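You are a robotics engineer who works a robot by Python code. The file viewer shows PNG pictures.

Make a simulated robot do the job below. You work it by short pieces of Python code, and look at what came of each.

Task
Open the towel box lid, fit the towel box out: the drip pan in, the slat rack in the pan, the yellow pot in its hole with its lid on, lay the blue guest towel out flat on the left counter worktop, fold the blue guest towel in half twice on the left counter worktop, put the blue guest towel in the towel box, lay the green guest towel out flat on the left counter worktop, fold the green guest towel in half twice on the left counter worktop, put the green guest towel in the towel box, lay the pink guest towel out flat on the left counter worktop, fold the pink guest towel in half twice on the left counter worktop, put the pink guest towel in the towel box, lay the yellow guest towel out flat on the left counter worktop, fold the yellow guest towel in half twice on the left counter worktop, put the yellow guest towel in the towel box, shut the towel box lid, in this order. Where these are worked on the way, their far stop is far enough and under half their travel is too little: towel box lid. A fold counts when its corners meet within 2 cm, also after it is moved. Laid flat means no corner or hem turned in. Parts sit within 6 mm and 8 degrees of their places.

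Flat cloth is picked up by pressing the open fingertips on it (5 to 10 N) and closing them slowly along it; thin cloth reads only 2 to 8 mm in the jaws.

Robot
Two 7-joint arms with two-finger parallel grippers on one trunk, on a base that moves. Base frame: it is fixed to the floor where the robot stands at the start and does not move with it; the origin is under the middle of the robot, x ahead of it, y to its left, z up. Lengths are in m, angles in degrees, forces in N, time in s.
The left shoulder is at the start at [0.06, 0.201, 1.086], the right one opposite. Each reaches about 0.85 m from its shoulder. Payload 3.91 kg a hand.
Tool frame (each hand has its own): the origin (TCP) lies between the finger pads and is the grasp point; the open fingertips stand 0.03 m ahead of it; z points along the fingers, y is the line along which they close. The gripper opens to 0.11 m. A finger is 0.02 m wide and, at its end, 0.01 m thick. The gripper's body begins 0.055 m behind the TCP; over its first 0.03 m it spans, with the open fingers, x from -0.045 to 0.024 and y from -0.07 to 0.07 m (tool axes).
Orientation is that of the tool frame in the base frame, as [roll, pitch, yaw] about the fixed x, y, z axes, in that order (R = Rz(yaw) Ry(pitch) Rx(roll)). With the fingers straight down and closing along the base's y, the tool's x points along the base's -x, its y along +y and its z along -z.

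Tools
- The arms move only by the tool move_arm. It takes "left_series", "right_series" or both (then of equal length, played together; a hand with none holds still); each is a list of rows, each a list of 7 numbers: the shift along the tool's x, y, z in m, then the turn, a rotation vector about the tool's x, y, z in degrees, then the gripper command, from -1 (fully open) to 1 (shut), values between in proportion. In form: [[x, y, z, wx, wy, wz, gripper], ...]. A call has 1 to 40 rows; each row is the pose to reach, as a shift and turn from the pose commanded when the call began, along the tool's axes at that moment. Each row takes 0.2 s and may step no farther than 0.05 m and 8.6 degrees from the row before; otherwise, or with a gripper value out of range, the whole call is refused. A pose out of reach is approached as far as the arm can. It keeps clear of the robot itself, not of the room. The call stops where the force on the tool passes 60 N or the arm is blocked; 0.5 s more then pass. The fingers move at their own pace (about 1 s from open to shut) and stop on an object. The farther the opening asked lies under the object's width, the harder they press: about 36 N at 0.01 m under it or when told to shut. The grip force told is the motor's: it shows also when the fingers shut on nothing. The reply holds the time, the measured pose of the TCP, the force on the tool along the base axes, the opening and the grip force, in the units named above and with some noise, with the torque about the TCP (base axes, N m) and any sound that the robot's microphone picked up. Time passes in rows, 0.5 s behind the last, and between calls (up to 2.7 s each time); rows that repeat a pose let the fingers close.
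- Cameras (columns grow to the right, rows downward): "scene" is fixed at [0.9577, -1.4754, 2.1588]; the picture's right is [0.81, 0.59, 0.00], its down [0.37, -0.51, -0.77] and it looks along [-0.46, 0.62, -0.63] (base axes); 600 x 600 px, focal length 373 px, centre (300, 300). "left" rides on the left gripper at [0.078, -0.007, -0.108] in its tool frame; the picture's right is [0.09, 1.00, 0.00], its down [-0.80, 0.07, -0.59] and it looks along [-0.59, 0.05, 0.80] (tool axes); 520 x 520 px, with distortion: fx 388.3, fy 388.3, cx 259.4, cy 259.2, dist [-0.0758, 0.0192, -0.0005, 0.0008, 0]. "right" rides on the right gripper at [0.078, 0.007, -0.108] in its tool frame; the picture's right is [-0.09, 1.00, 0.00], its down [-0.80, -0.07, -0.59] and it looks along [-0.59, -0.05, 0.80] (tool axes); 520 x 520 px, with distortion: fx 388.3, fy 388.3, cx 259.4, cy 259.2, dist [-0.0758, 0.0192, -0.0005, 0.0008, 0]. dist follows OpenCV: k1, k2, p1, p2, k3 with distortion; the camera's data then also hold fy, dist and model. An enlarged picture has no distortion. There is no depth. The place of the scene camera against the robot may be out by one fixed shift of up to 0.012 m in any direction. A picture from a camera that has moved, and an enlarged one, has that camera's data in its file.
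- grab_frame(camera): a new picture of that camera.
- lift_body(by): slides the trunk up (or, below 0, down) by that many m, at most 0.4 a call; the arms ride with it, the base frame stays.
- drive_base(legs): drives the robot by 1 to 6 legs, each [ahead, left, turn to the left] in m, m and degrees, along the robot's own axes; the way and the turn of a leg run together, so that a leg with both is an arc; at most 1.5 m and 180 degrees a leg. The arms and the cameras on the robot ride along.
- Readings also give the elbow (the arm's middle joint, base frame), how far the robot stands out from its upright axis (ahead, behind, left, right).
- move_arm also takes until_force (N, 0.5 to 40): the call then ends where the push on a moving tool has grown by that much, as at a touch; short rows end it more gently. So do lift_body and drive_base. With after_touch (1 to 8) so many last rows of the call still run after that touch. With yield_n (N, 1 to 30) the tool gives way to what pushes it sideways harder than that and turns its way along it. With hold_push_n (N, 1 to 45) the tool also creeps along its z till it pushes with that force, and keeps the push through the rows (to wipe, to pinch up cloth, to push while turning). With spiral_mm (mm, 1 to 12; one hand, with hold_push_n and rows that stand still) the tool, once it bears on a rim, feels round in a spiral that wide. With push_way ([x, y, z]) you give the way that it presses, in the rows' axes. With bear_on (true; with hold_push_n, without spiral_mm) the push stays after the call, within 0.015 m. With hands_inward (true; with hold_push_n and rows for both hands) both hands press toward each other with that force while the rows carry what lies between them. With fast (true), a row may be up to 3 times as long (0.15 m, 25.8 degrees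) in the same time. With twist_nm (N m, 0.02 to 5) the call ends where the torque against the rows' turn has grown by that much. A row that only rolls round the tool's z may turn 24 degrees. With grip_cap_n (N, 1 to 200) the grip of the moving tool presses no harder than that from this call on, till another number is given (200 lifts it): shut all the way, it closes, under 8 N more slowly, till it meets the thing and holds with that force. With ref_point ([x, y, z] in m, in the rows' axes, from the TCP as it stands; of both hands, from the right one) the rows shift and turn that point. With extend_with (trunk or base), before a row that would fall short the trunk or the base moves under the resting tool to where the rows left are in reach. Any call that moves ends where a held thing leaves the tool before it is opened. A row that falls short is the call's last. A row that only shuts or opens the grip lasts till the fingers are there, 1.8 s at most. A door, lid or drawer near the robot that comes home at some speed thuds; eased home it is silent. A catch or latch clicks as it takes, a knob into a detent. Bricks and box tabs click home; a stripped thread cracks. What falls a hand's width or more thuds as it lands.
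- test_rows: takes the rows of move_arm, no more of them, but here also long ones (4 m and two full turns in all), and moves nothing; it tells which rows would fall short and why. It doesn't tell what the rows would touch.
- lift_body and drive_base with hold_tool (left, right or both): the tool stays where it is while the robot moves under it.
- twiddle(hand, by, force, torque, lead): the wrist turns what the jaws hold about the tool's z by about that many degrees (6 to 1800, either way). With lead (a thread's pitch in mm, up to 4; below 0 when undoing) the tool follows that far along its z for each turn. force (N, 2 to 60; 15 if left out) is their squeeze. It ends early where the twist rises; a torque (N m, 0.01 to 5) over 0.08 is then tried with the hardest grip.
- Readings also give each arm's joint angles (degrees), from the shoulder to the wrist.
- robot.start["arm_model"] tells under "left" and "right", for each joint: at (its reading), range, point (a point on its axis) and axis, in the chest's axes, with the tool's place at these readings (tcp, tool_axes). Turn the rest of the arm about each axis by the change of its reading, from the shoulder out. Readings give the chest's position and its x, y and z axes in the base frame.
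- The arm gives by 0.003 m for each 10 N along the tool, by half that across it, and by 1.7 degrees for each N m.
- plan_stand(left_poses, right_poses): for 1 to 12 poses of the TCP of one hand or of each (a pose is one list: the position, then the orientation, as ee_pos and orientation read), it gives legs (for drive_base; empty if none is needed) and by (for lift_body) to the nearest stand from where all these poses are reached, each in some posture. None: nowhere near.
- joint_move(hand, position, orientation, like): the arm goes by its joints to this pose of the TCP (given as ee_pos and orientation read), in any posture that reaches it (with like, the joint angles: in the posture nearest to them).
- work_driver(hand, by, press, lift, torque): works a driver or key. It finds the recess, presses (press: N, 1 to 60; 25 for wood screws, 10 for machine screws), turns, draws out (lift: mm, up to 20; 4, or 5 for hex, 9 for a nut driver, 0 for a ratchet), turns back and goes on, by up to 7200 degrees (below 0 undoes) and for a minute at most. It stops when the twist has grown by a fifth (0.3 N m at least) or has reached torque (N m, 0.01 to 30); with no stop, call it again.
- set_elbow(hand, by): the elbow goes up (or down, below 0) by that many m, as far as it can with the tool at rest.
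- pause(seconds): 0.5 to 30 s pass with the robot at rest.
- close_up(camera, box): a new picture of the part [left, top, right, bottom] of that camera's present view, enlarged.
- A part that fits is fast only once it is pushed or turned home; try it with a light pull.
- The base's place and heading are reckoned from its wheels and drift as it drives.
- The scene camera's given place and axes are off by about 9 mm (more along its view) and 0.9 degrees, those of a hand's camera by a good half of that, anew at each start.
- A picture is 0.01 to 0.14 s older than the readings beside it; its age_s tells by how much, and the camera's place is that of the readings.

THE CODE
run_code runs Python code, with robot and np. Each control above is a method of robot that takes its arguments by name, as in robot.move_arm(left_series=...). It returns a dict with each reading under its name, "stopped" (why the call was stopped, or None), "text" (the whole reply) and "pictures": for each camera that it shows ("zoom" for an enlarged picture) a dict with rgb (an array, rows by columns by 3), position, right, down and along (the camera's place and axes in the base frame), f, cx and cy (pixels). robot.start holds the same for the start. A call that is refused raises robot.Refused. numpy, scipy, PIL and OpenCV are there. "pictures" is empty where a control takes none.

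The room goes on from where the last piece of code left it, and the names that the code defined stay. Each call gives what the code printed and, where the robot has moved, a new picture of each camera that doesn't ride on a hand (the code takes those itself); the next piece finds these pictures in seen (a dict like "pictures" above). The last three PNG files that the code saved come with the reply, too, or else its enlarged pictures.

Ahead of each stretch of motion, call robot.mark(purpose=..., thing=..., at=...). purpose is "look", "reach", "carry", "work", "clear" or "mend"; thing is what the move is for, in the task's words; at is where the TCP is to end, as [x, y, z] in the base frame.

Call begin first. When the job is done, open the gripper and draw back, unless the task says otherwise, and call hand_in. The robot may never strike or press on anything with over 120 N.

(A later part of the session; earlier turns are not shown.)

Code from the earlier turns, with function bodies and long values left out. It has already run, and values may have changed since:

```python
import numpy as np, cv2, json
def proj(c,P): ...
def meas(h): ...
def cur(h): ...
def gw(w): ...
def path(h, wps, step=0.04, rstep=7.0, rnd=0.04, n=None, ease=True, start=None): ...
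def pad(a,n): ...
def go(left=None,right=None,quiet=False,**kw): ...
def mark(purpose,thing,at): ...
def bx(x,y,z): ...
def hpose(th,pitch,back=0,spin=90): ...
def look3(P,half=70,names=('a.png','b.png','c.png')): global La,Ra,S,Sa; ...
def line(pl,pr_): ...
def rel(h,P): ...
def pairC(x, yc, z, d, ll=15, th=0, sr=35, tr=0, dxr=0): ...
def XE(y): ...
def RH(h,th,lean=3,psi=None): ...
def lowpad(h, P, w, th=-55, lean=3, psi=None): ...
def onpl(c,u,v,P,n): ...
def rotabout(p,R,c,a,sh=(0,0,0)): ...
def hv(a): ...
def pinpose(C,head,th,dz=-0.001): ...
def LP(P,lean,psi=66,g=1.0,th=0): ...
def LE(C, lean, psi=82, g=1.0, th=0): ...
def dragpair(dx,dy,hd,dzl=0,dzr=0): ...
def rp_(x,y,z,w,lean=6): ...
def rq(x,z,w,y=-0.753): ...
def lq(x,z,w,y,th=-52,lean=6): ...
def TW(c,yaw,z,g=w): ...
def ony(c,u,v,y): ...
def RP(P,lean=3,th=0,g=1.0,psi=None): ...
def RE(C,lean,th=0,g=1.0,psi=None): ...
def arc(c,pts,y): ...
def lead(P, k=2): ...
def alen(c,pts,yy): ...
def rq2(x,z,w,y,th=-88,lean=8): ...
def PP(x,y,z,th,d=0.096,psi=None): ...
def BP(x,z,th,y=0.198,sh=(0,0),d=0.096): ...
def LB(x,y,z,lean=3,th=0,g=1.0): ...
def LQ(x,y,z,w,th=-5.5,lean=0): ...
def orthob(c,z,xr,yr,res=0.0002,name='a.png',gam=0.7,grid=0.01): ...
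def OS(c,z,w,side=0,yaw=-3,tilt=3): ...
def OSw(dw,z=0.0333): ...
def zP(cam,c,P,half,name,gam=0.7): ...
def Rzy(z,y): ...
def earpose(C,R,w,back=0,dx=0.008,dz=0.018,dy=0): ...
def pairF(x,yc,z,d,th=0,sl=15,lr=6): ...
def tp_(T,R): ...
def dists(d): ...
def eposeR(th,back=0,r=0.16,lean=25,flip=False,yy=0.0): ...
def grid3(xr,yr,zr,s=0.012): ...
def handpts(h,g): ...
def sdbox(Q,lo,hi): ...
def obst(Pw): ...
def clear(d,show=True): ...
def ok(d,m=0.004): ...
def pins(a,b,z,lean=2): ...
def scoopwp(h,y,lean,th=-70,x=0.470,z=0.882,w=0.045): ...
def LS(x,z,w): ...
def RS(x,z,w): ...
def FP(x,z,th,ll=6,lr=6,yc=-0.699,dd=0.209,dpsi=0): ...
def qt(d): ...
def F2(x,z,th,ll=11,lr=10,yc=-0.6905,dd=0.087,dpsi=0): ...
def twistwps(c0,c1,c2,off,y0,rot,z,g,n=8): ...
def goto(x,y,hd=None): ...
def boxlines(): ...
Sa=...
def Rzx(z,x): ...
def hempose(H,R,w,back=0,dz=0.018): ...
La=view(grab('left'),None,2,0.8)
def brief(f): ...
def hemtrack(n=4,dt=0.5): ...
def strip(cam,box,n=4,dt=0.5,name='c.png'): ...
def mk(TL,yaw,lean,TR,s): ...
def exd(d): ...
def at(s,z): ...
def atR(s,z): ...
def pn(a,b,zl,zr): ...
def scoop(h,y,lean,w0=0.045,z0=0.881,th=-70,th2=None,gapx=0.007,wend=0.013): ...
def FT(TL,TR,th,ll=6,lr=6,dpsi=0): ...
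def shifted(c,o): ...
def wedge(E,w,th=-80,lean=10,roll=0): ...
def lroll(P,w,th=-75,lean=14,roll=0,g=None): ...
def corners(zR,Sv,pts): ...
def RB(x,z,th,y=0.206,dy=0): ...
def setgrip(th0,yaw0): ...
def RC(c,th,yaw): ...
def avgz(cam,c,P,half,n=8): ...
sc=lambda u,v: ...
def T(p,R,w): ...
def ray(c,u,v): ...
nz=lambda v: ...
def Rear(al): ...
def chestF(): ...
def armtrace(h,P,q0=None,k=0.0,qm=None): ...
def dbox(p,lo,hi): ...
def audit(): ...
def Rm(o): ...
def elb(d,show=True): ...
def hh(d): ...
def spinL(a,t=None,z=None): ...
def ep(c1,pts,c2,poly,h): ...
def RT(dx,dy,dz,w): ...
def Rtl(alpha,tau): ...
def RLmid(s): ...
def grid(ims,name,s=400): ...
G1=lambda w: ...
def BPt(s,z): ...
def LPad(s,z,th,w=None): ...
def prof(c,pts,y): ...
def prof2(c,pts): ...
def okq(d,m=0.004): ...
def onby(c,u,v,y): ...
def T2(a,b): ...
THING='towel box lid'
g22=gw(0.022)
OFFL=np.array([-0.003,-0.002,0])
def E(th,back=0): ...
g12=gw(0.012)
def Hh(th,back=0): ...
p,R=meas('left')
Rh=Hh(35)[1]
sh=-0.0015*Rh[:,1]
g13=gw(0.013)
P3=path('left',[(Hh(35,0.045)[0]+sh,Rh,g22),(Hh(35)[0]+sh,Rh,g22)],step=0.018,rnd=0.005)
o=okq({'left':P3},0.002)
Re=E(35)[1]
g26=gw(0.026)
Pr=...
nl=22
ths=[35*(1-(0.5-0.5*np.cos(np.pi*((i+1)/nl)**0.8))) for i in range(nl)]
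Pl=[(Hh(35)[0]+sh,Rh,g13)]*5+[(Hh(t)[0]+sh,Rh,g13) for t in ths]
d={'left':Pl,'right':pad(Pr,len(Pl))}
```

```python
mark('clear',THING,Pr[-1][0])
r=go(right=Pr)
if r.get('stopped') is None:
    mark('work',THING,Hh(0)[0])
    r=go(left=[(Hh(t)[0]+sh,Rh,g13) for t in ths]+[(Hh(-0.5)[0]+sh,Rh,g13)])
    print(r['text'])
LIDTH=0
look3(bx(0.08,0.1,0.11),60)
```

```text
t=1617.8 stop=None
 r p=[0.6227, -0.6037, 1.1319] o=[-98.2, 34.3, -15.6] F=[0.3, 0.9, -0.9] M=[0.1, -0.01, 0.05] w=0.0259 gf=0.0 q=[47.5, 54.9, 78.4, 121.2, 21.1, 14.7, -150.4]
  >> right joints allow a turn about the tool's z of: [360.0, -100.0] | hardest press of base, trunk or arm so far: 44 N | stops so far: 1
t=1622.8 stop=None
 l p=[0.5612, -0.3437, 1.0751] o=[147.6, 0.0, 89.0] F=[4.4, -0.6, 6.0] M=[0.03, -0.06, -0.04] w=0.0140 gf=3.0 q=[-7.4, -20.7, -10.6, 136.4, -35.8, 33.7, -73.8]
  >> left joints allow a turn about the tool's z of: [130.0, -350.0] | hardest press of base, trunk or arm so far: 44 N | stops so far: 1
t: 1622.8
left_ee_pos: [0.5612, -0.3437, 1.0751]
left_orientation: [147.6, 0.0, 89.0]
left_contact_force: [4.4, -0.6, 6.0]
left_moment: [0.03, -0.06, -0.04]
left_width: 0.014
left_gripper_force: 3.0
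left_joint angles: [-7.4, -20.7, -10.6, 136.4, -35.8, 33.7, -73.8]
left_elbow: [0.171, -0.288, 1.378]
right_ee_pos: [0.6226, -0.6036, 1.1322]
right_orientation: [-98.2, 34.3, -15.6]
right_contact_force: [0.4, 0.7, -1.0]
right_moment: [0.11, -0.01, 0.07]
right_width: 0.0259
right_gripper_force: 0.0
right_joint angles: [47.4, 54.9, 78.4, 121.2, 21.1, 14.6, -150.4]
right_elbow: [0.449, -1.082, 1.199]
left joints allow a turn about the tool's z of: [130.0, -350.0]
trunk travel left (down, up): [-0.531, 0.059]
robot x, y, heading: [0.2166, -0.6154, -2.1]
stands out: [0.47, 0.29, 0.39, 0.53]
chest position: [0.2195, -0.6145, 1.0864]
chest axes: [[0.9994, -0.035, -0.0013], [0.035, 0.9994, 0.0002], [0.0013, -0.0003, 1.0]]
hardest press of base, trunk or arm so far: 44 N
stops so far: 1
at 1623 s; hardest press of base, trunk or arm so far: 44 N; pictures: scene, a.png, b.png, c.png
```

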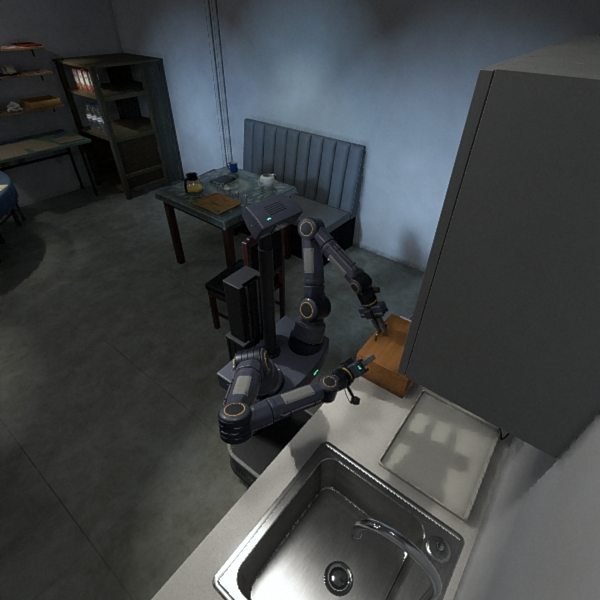

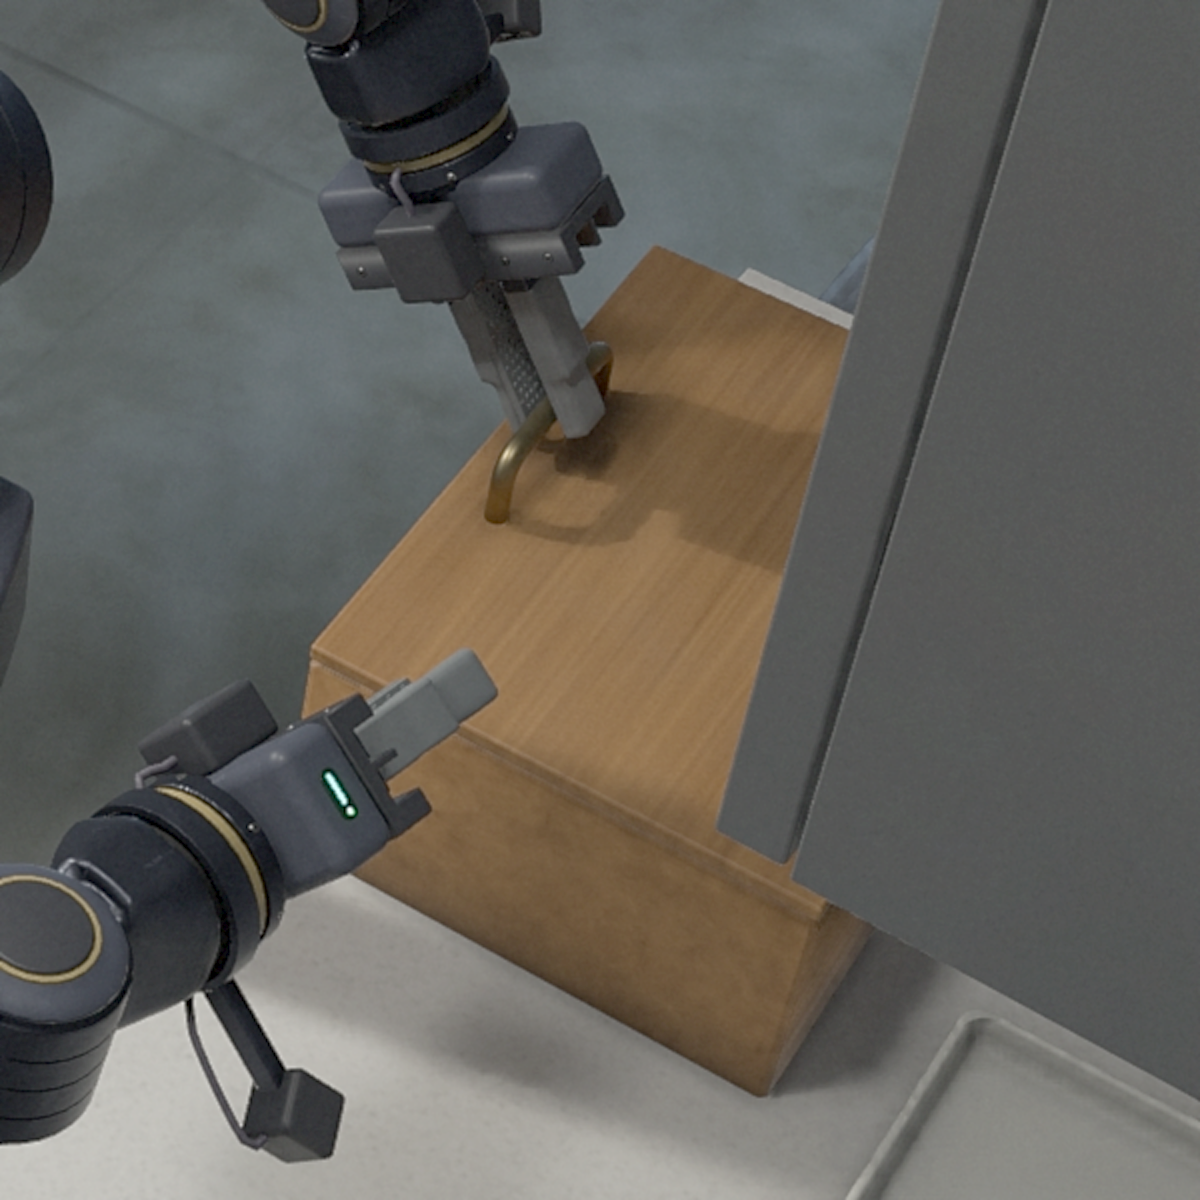

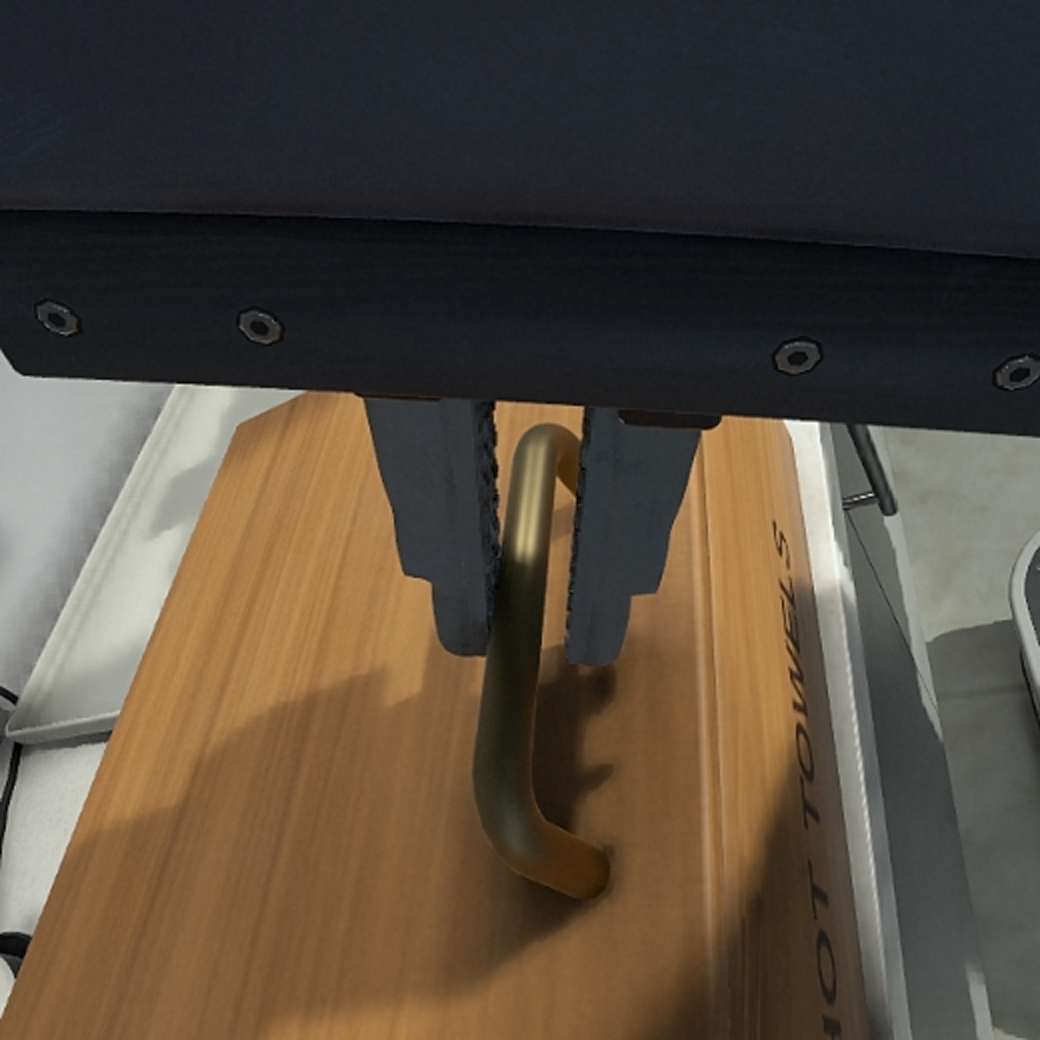

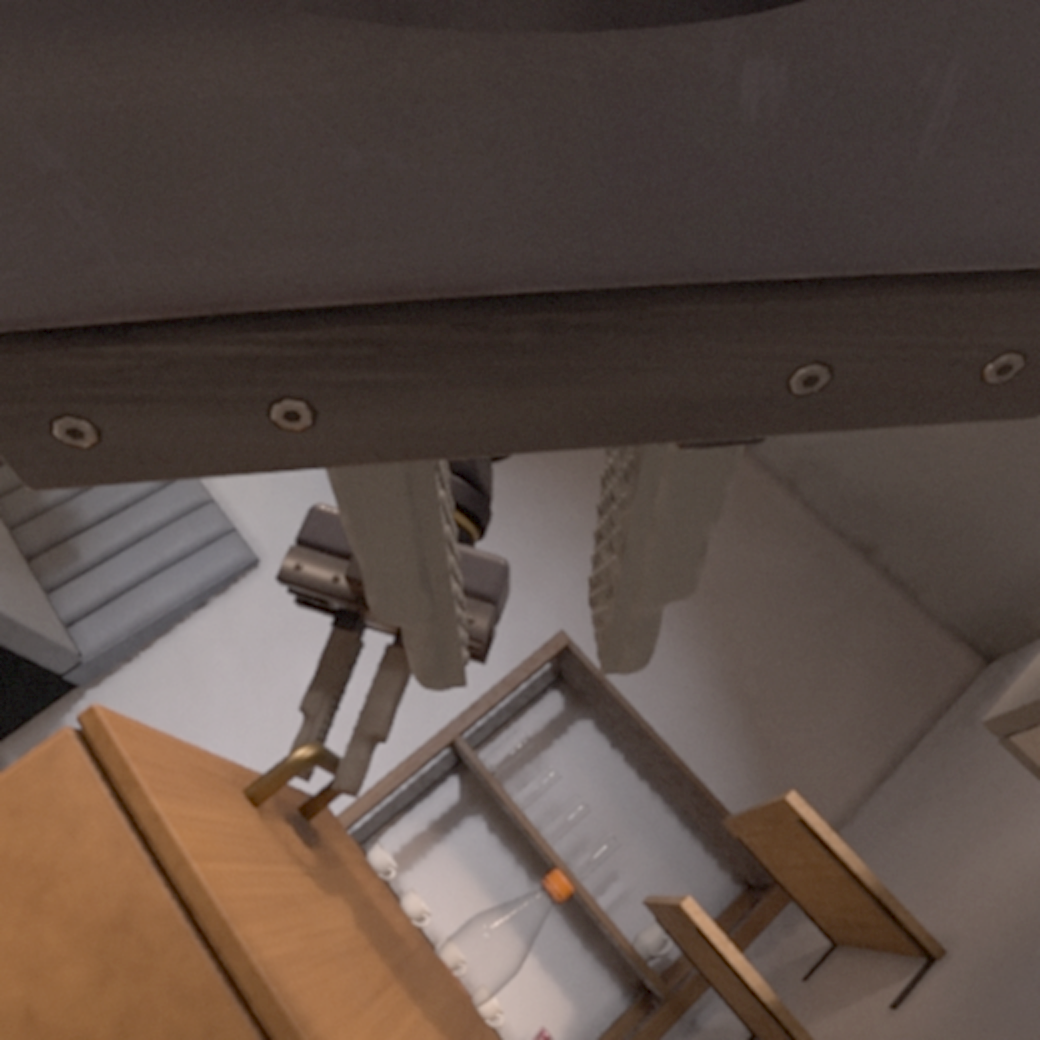

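```python
p0=cur('left')[0]; g24=gw(0.024); g80=gw(0.08)
lw=[(p0-0.045*Rh[:,2]+0.002*Rh[:,1],Rh,g24),(p0-0.16*Rh[:,2]+np.array([0,0.03,0.01]),Rh,g80)]
Pl=[(p0+0.002*Rh[:,1],Rh,g24)]+path('left',lw,step=0.025,rnd=0.01,start=None)
pr0=cur('right')[0]
Pr=path('right',[(pr0+np.array([-0.03,-0.04,0.09]),Re,g80)],n=len(Pl))
d={'left':Pl,'right':pad(Pr,len(Pl))}
print([round(x[2],2) for x in Pl])
o=okq(d,0.002); print(o); print(elb(d)); print(hh(d))
```

```text
[0.56, 0.7, 0.6, 0.46, 0.28, 0.1, -0.08, -0.26, -0.39, -0.45]
(np.False_, 'clearance mm: l fingers-box 19 (row 0), l fingers-lid -2 (row 1)\nevery row is in reach\n')
left arm clear 194 mm (box, row 0) q end [-12. -42.  -3. 118. -25.  74. -85.] elbow [array([ 0.07, -0.28,  1.31]), array([ 0.07, -0.28,  1.31])]
right arm clear 200 mm (counter, row 0) q end [  59.   51.  101.  120.   -4.   25. -113.] elbow [array([ 0.36, -1.09,  1.27]), array([ 0.39, -1.11,  1.21])]
True
hands apart 186 mm (row 0)
True
at 1623 s; hardest press of base, trunk or arm so far: 44 N; pictures: scene
```

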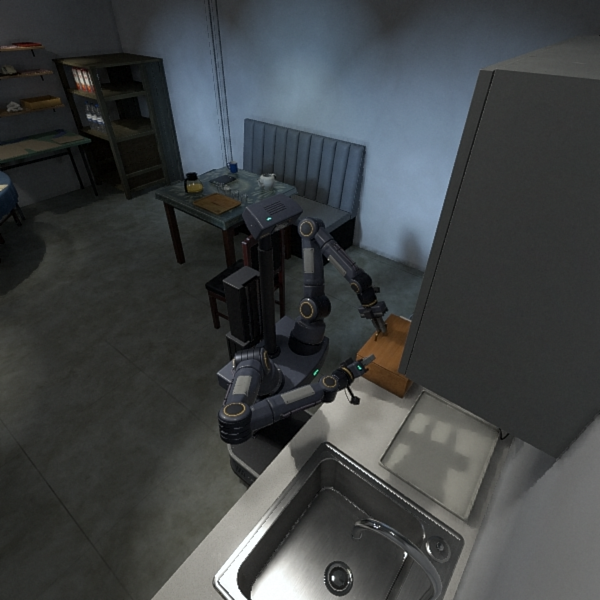

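```python
Pl=[(a,b,min(c,g24)) for a,b,c in Pl]
mark('clear',THING,Pl[-1][0])
r=go(left=Pl,right=pad(Pr,len(Pl)))
look3(bx(0.08,0.1,0.08),70)
```

```text
t=1626.2 stop=None
 l p=[0.4747, -0.3105, 1.2182] o=[148.0, 0.0, 89.0] F=[0.3, 0.1, 0.7] M=[0.0, 0.06, 0.01] w=0.0799 gf=0.1 q=[-12.2, -42.2, -2.8, 118.3, -25.4, 74.5, -84.9]
 r p=[0.5931, -0.6435, 1.2221] o=[-98.5, 34.2, -15.4] F=[0.3, 1.0, -1.1] M=[0.11, -0.03, 0.05] w=0.0810 gf=0.1 q=[61.9, 39.4, 95.1, 119.6, 26.9, 27.7, -139.5]
  >> left joints allow a turn about the tool's z of: [130.0, -190.0] | right joints allow a turn about the tool's z of: [340.0, -110.0] | hardest press of base, trunk or arm so far: 44 N | stops so far: 1
at 1626 s; hardest press of base, trunk or arm so far: 44 N; pictures: scene, a.png, b.png, c.png
```

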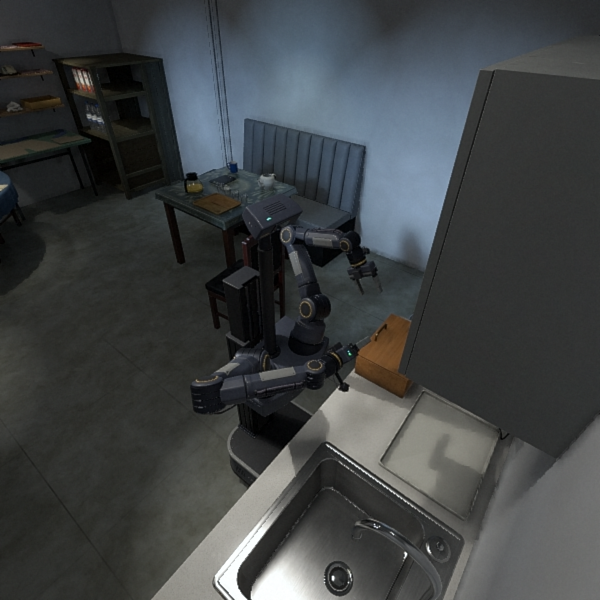

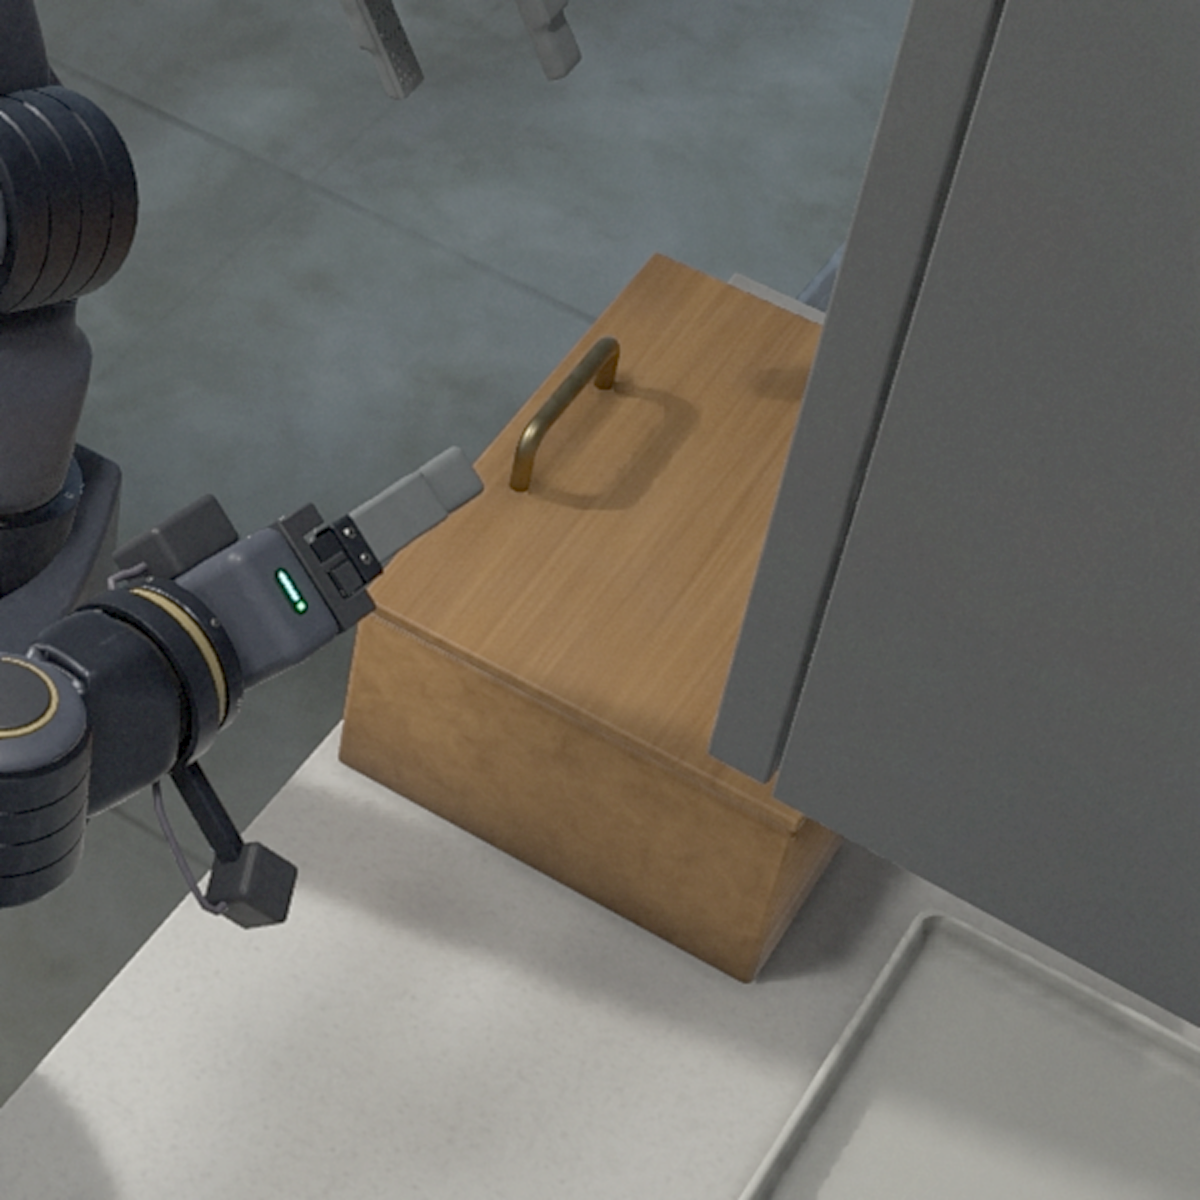

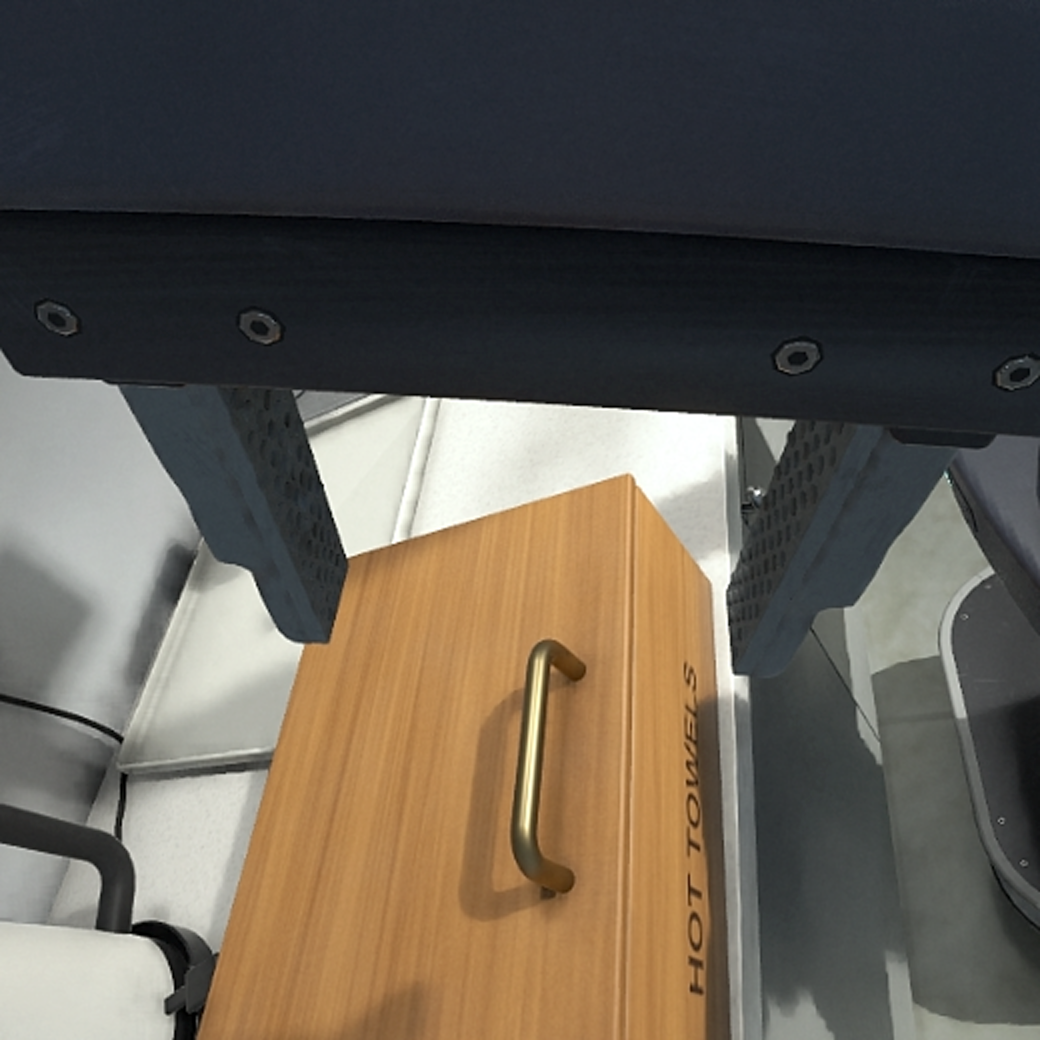

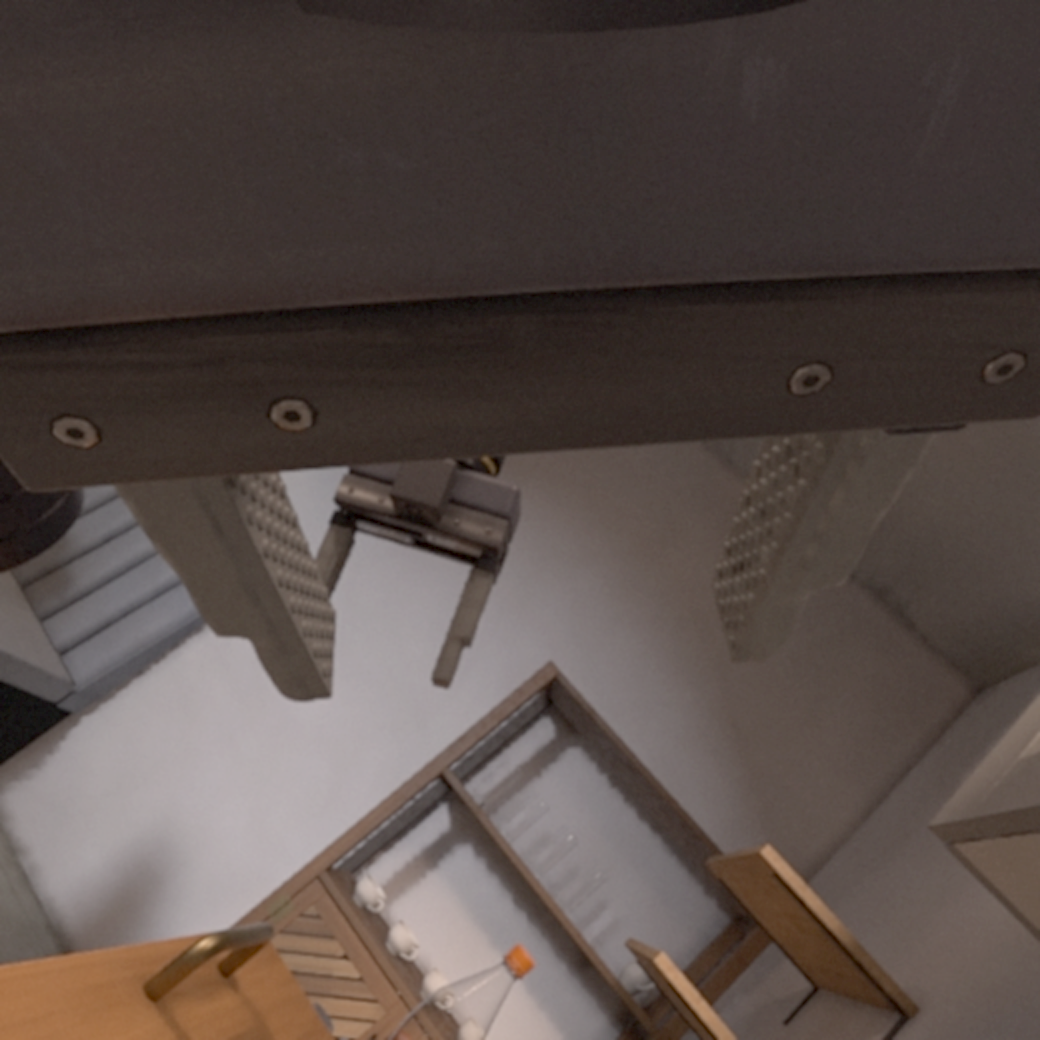

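Request:
hand_in()

```text
Handed in.
```

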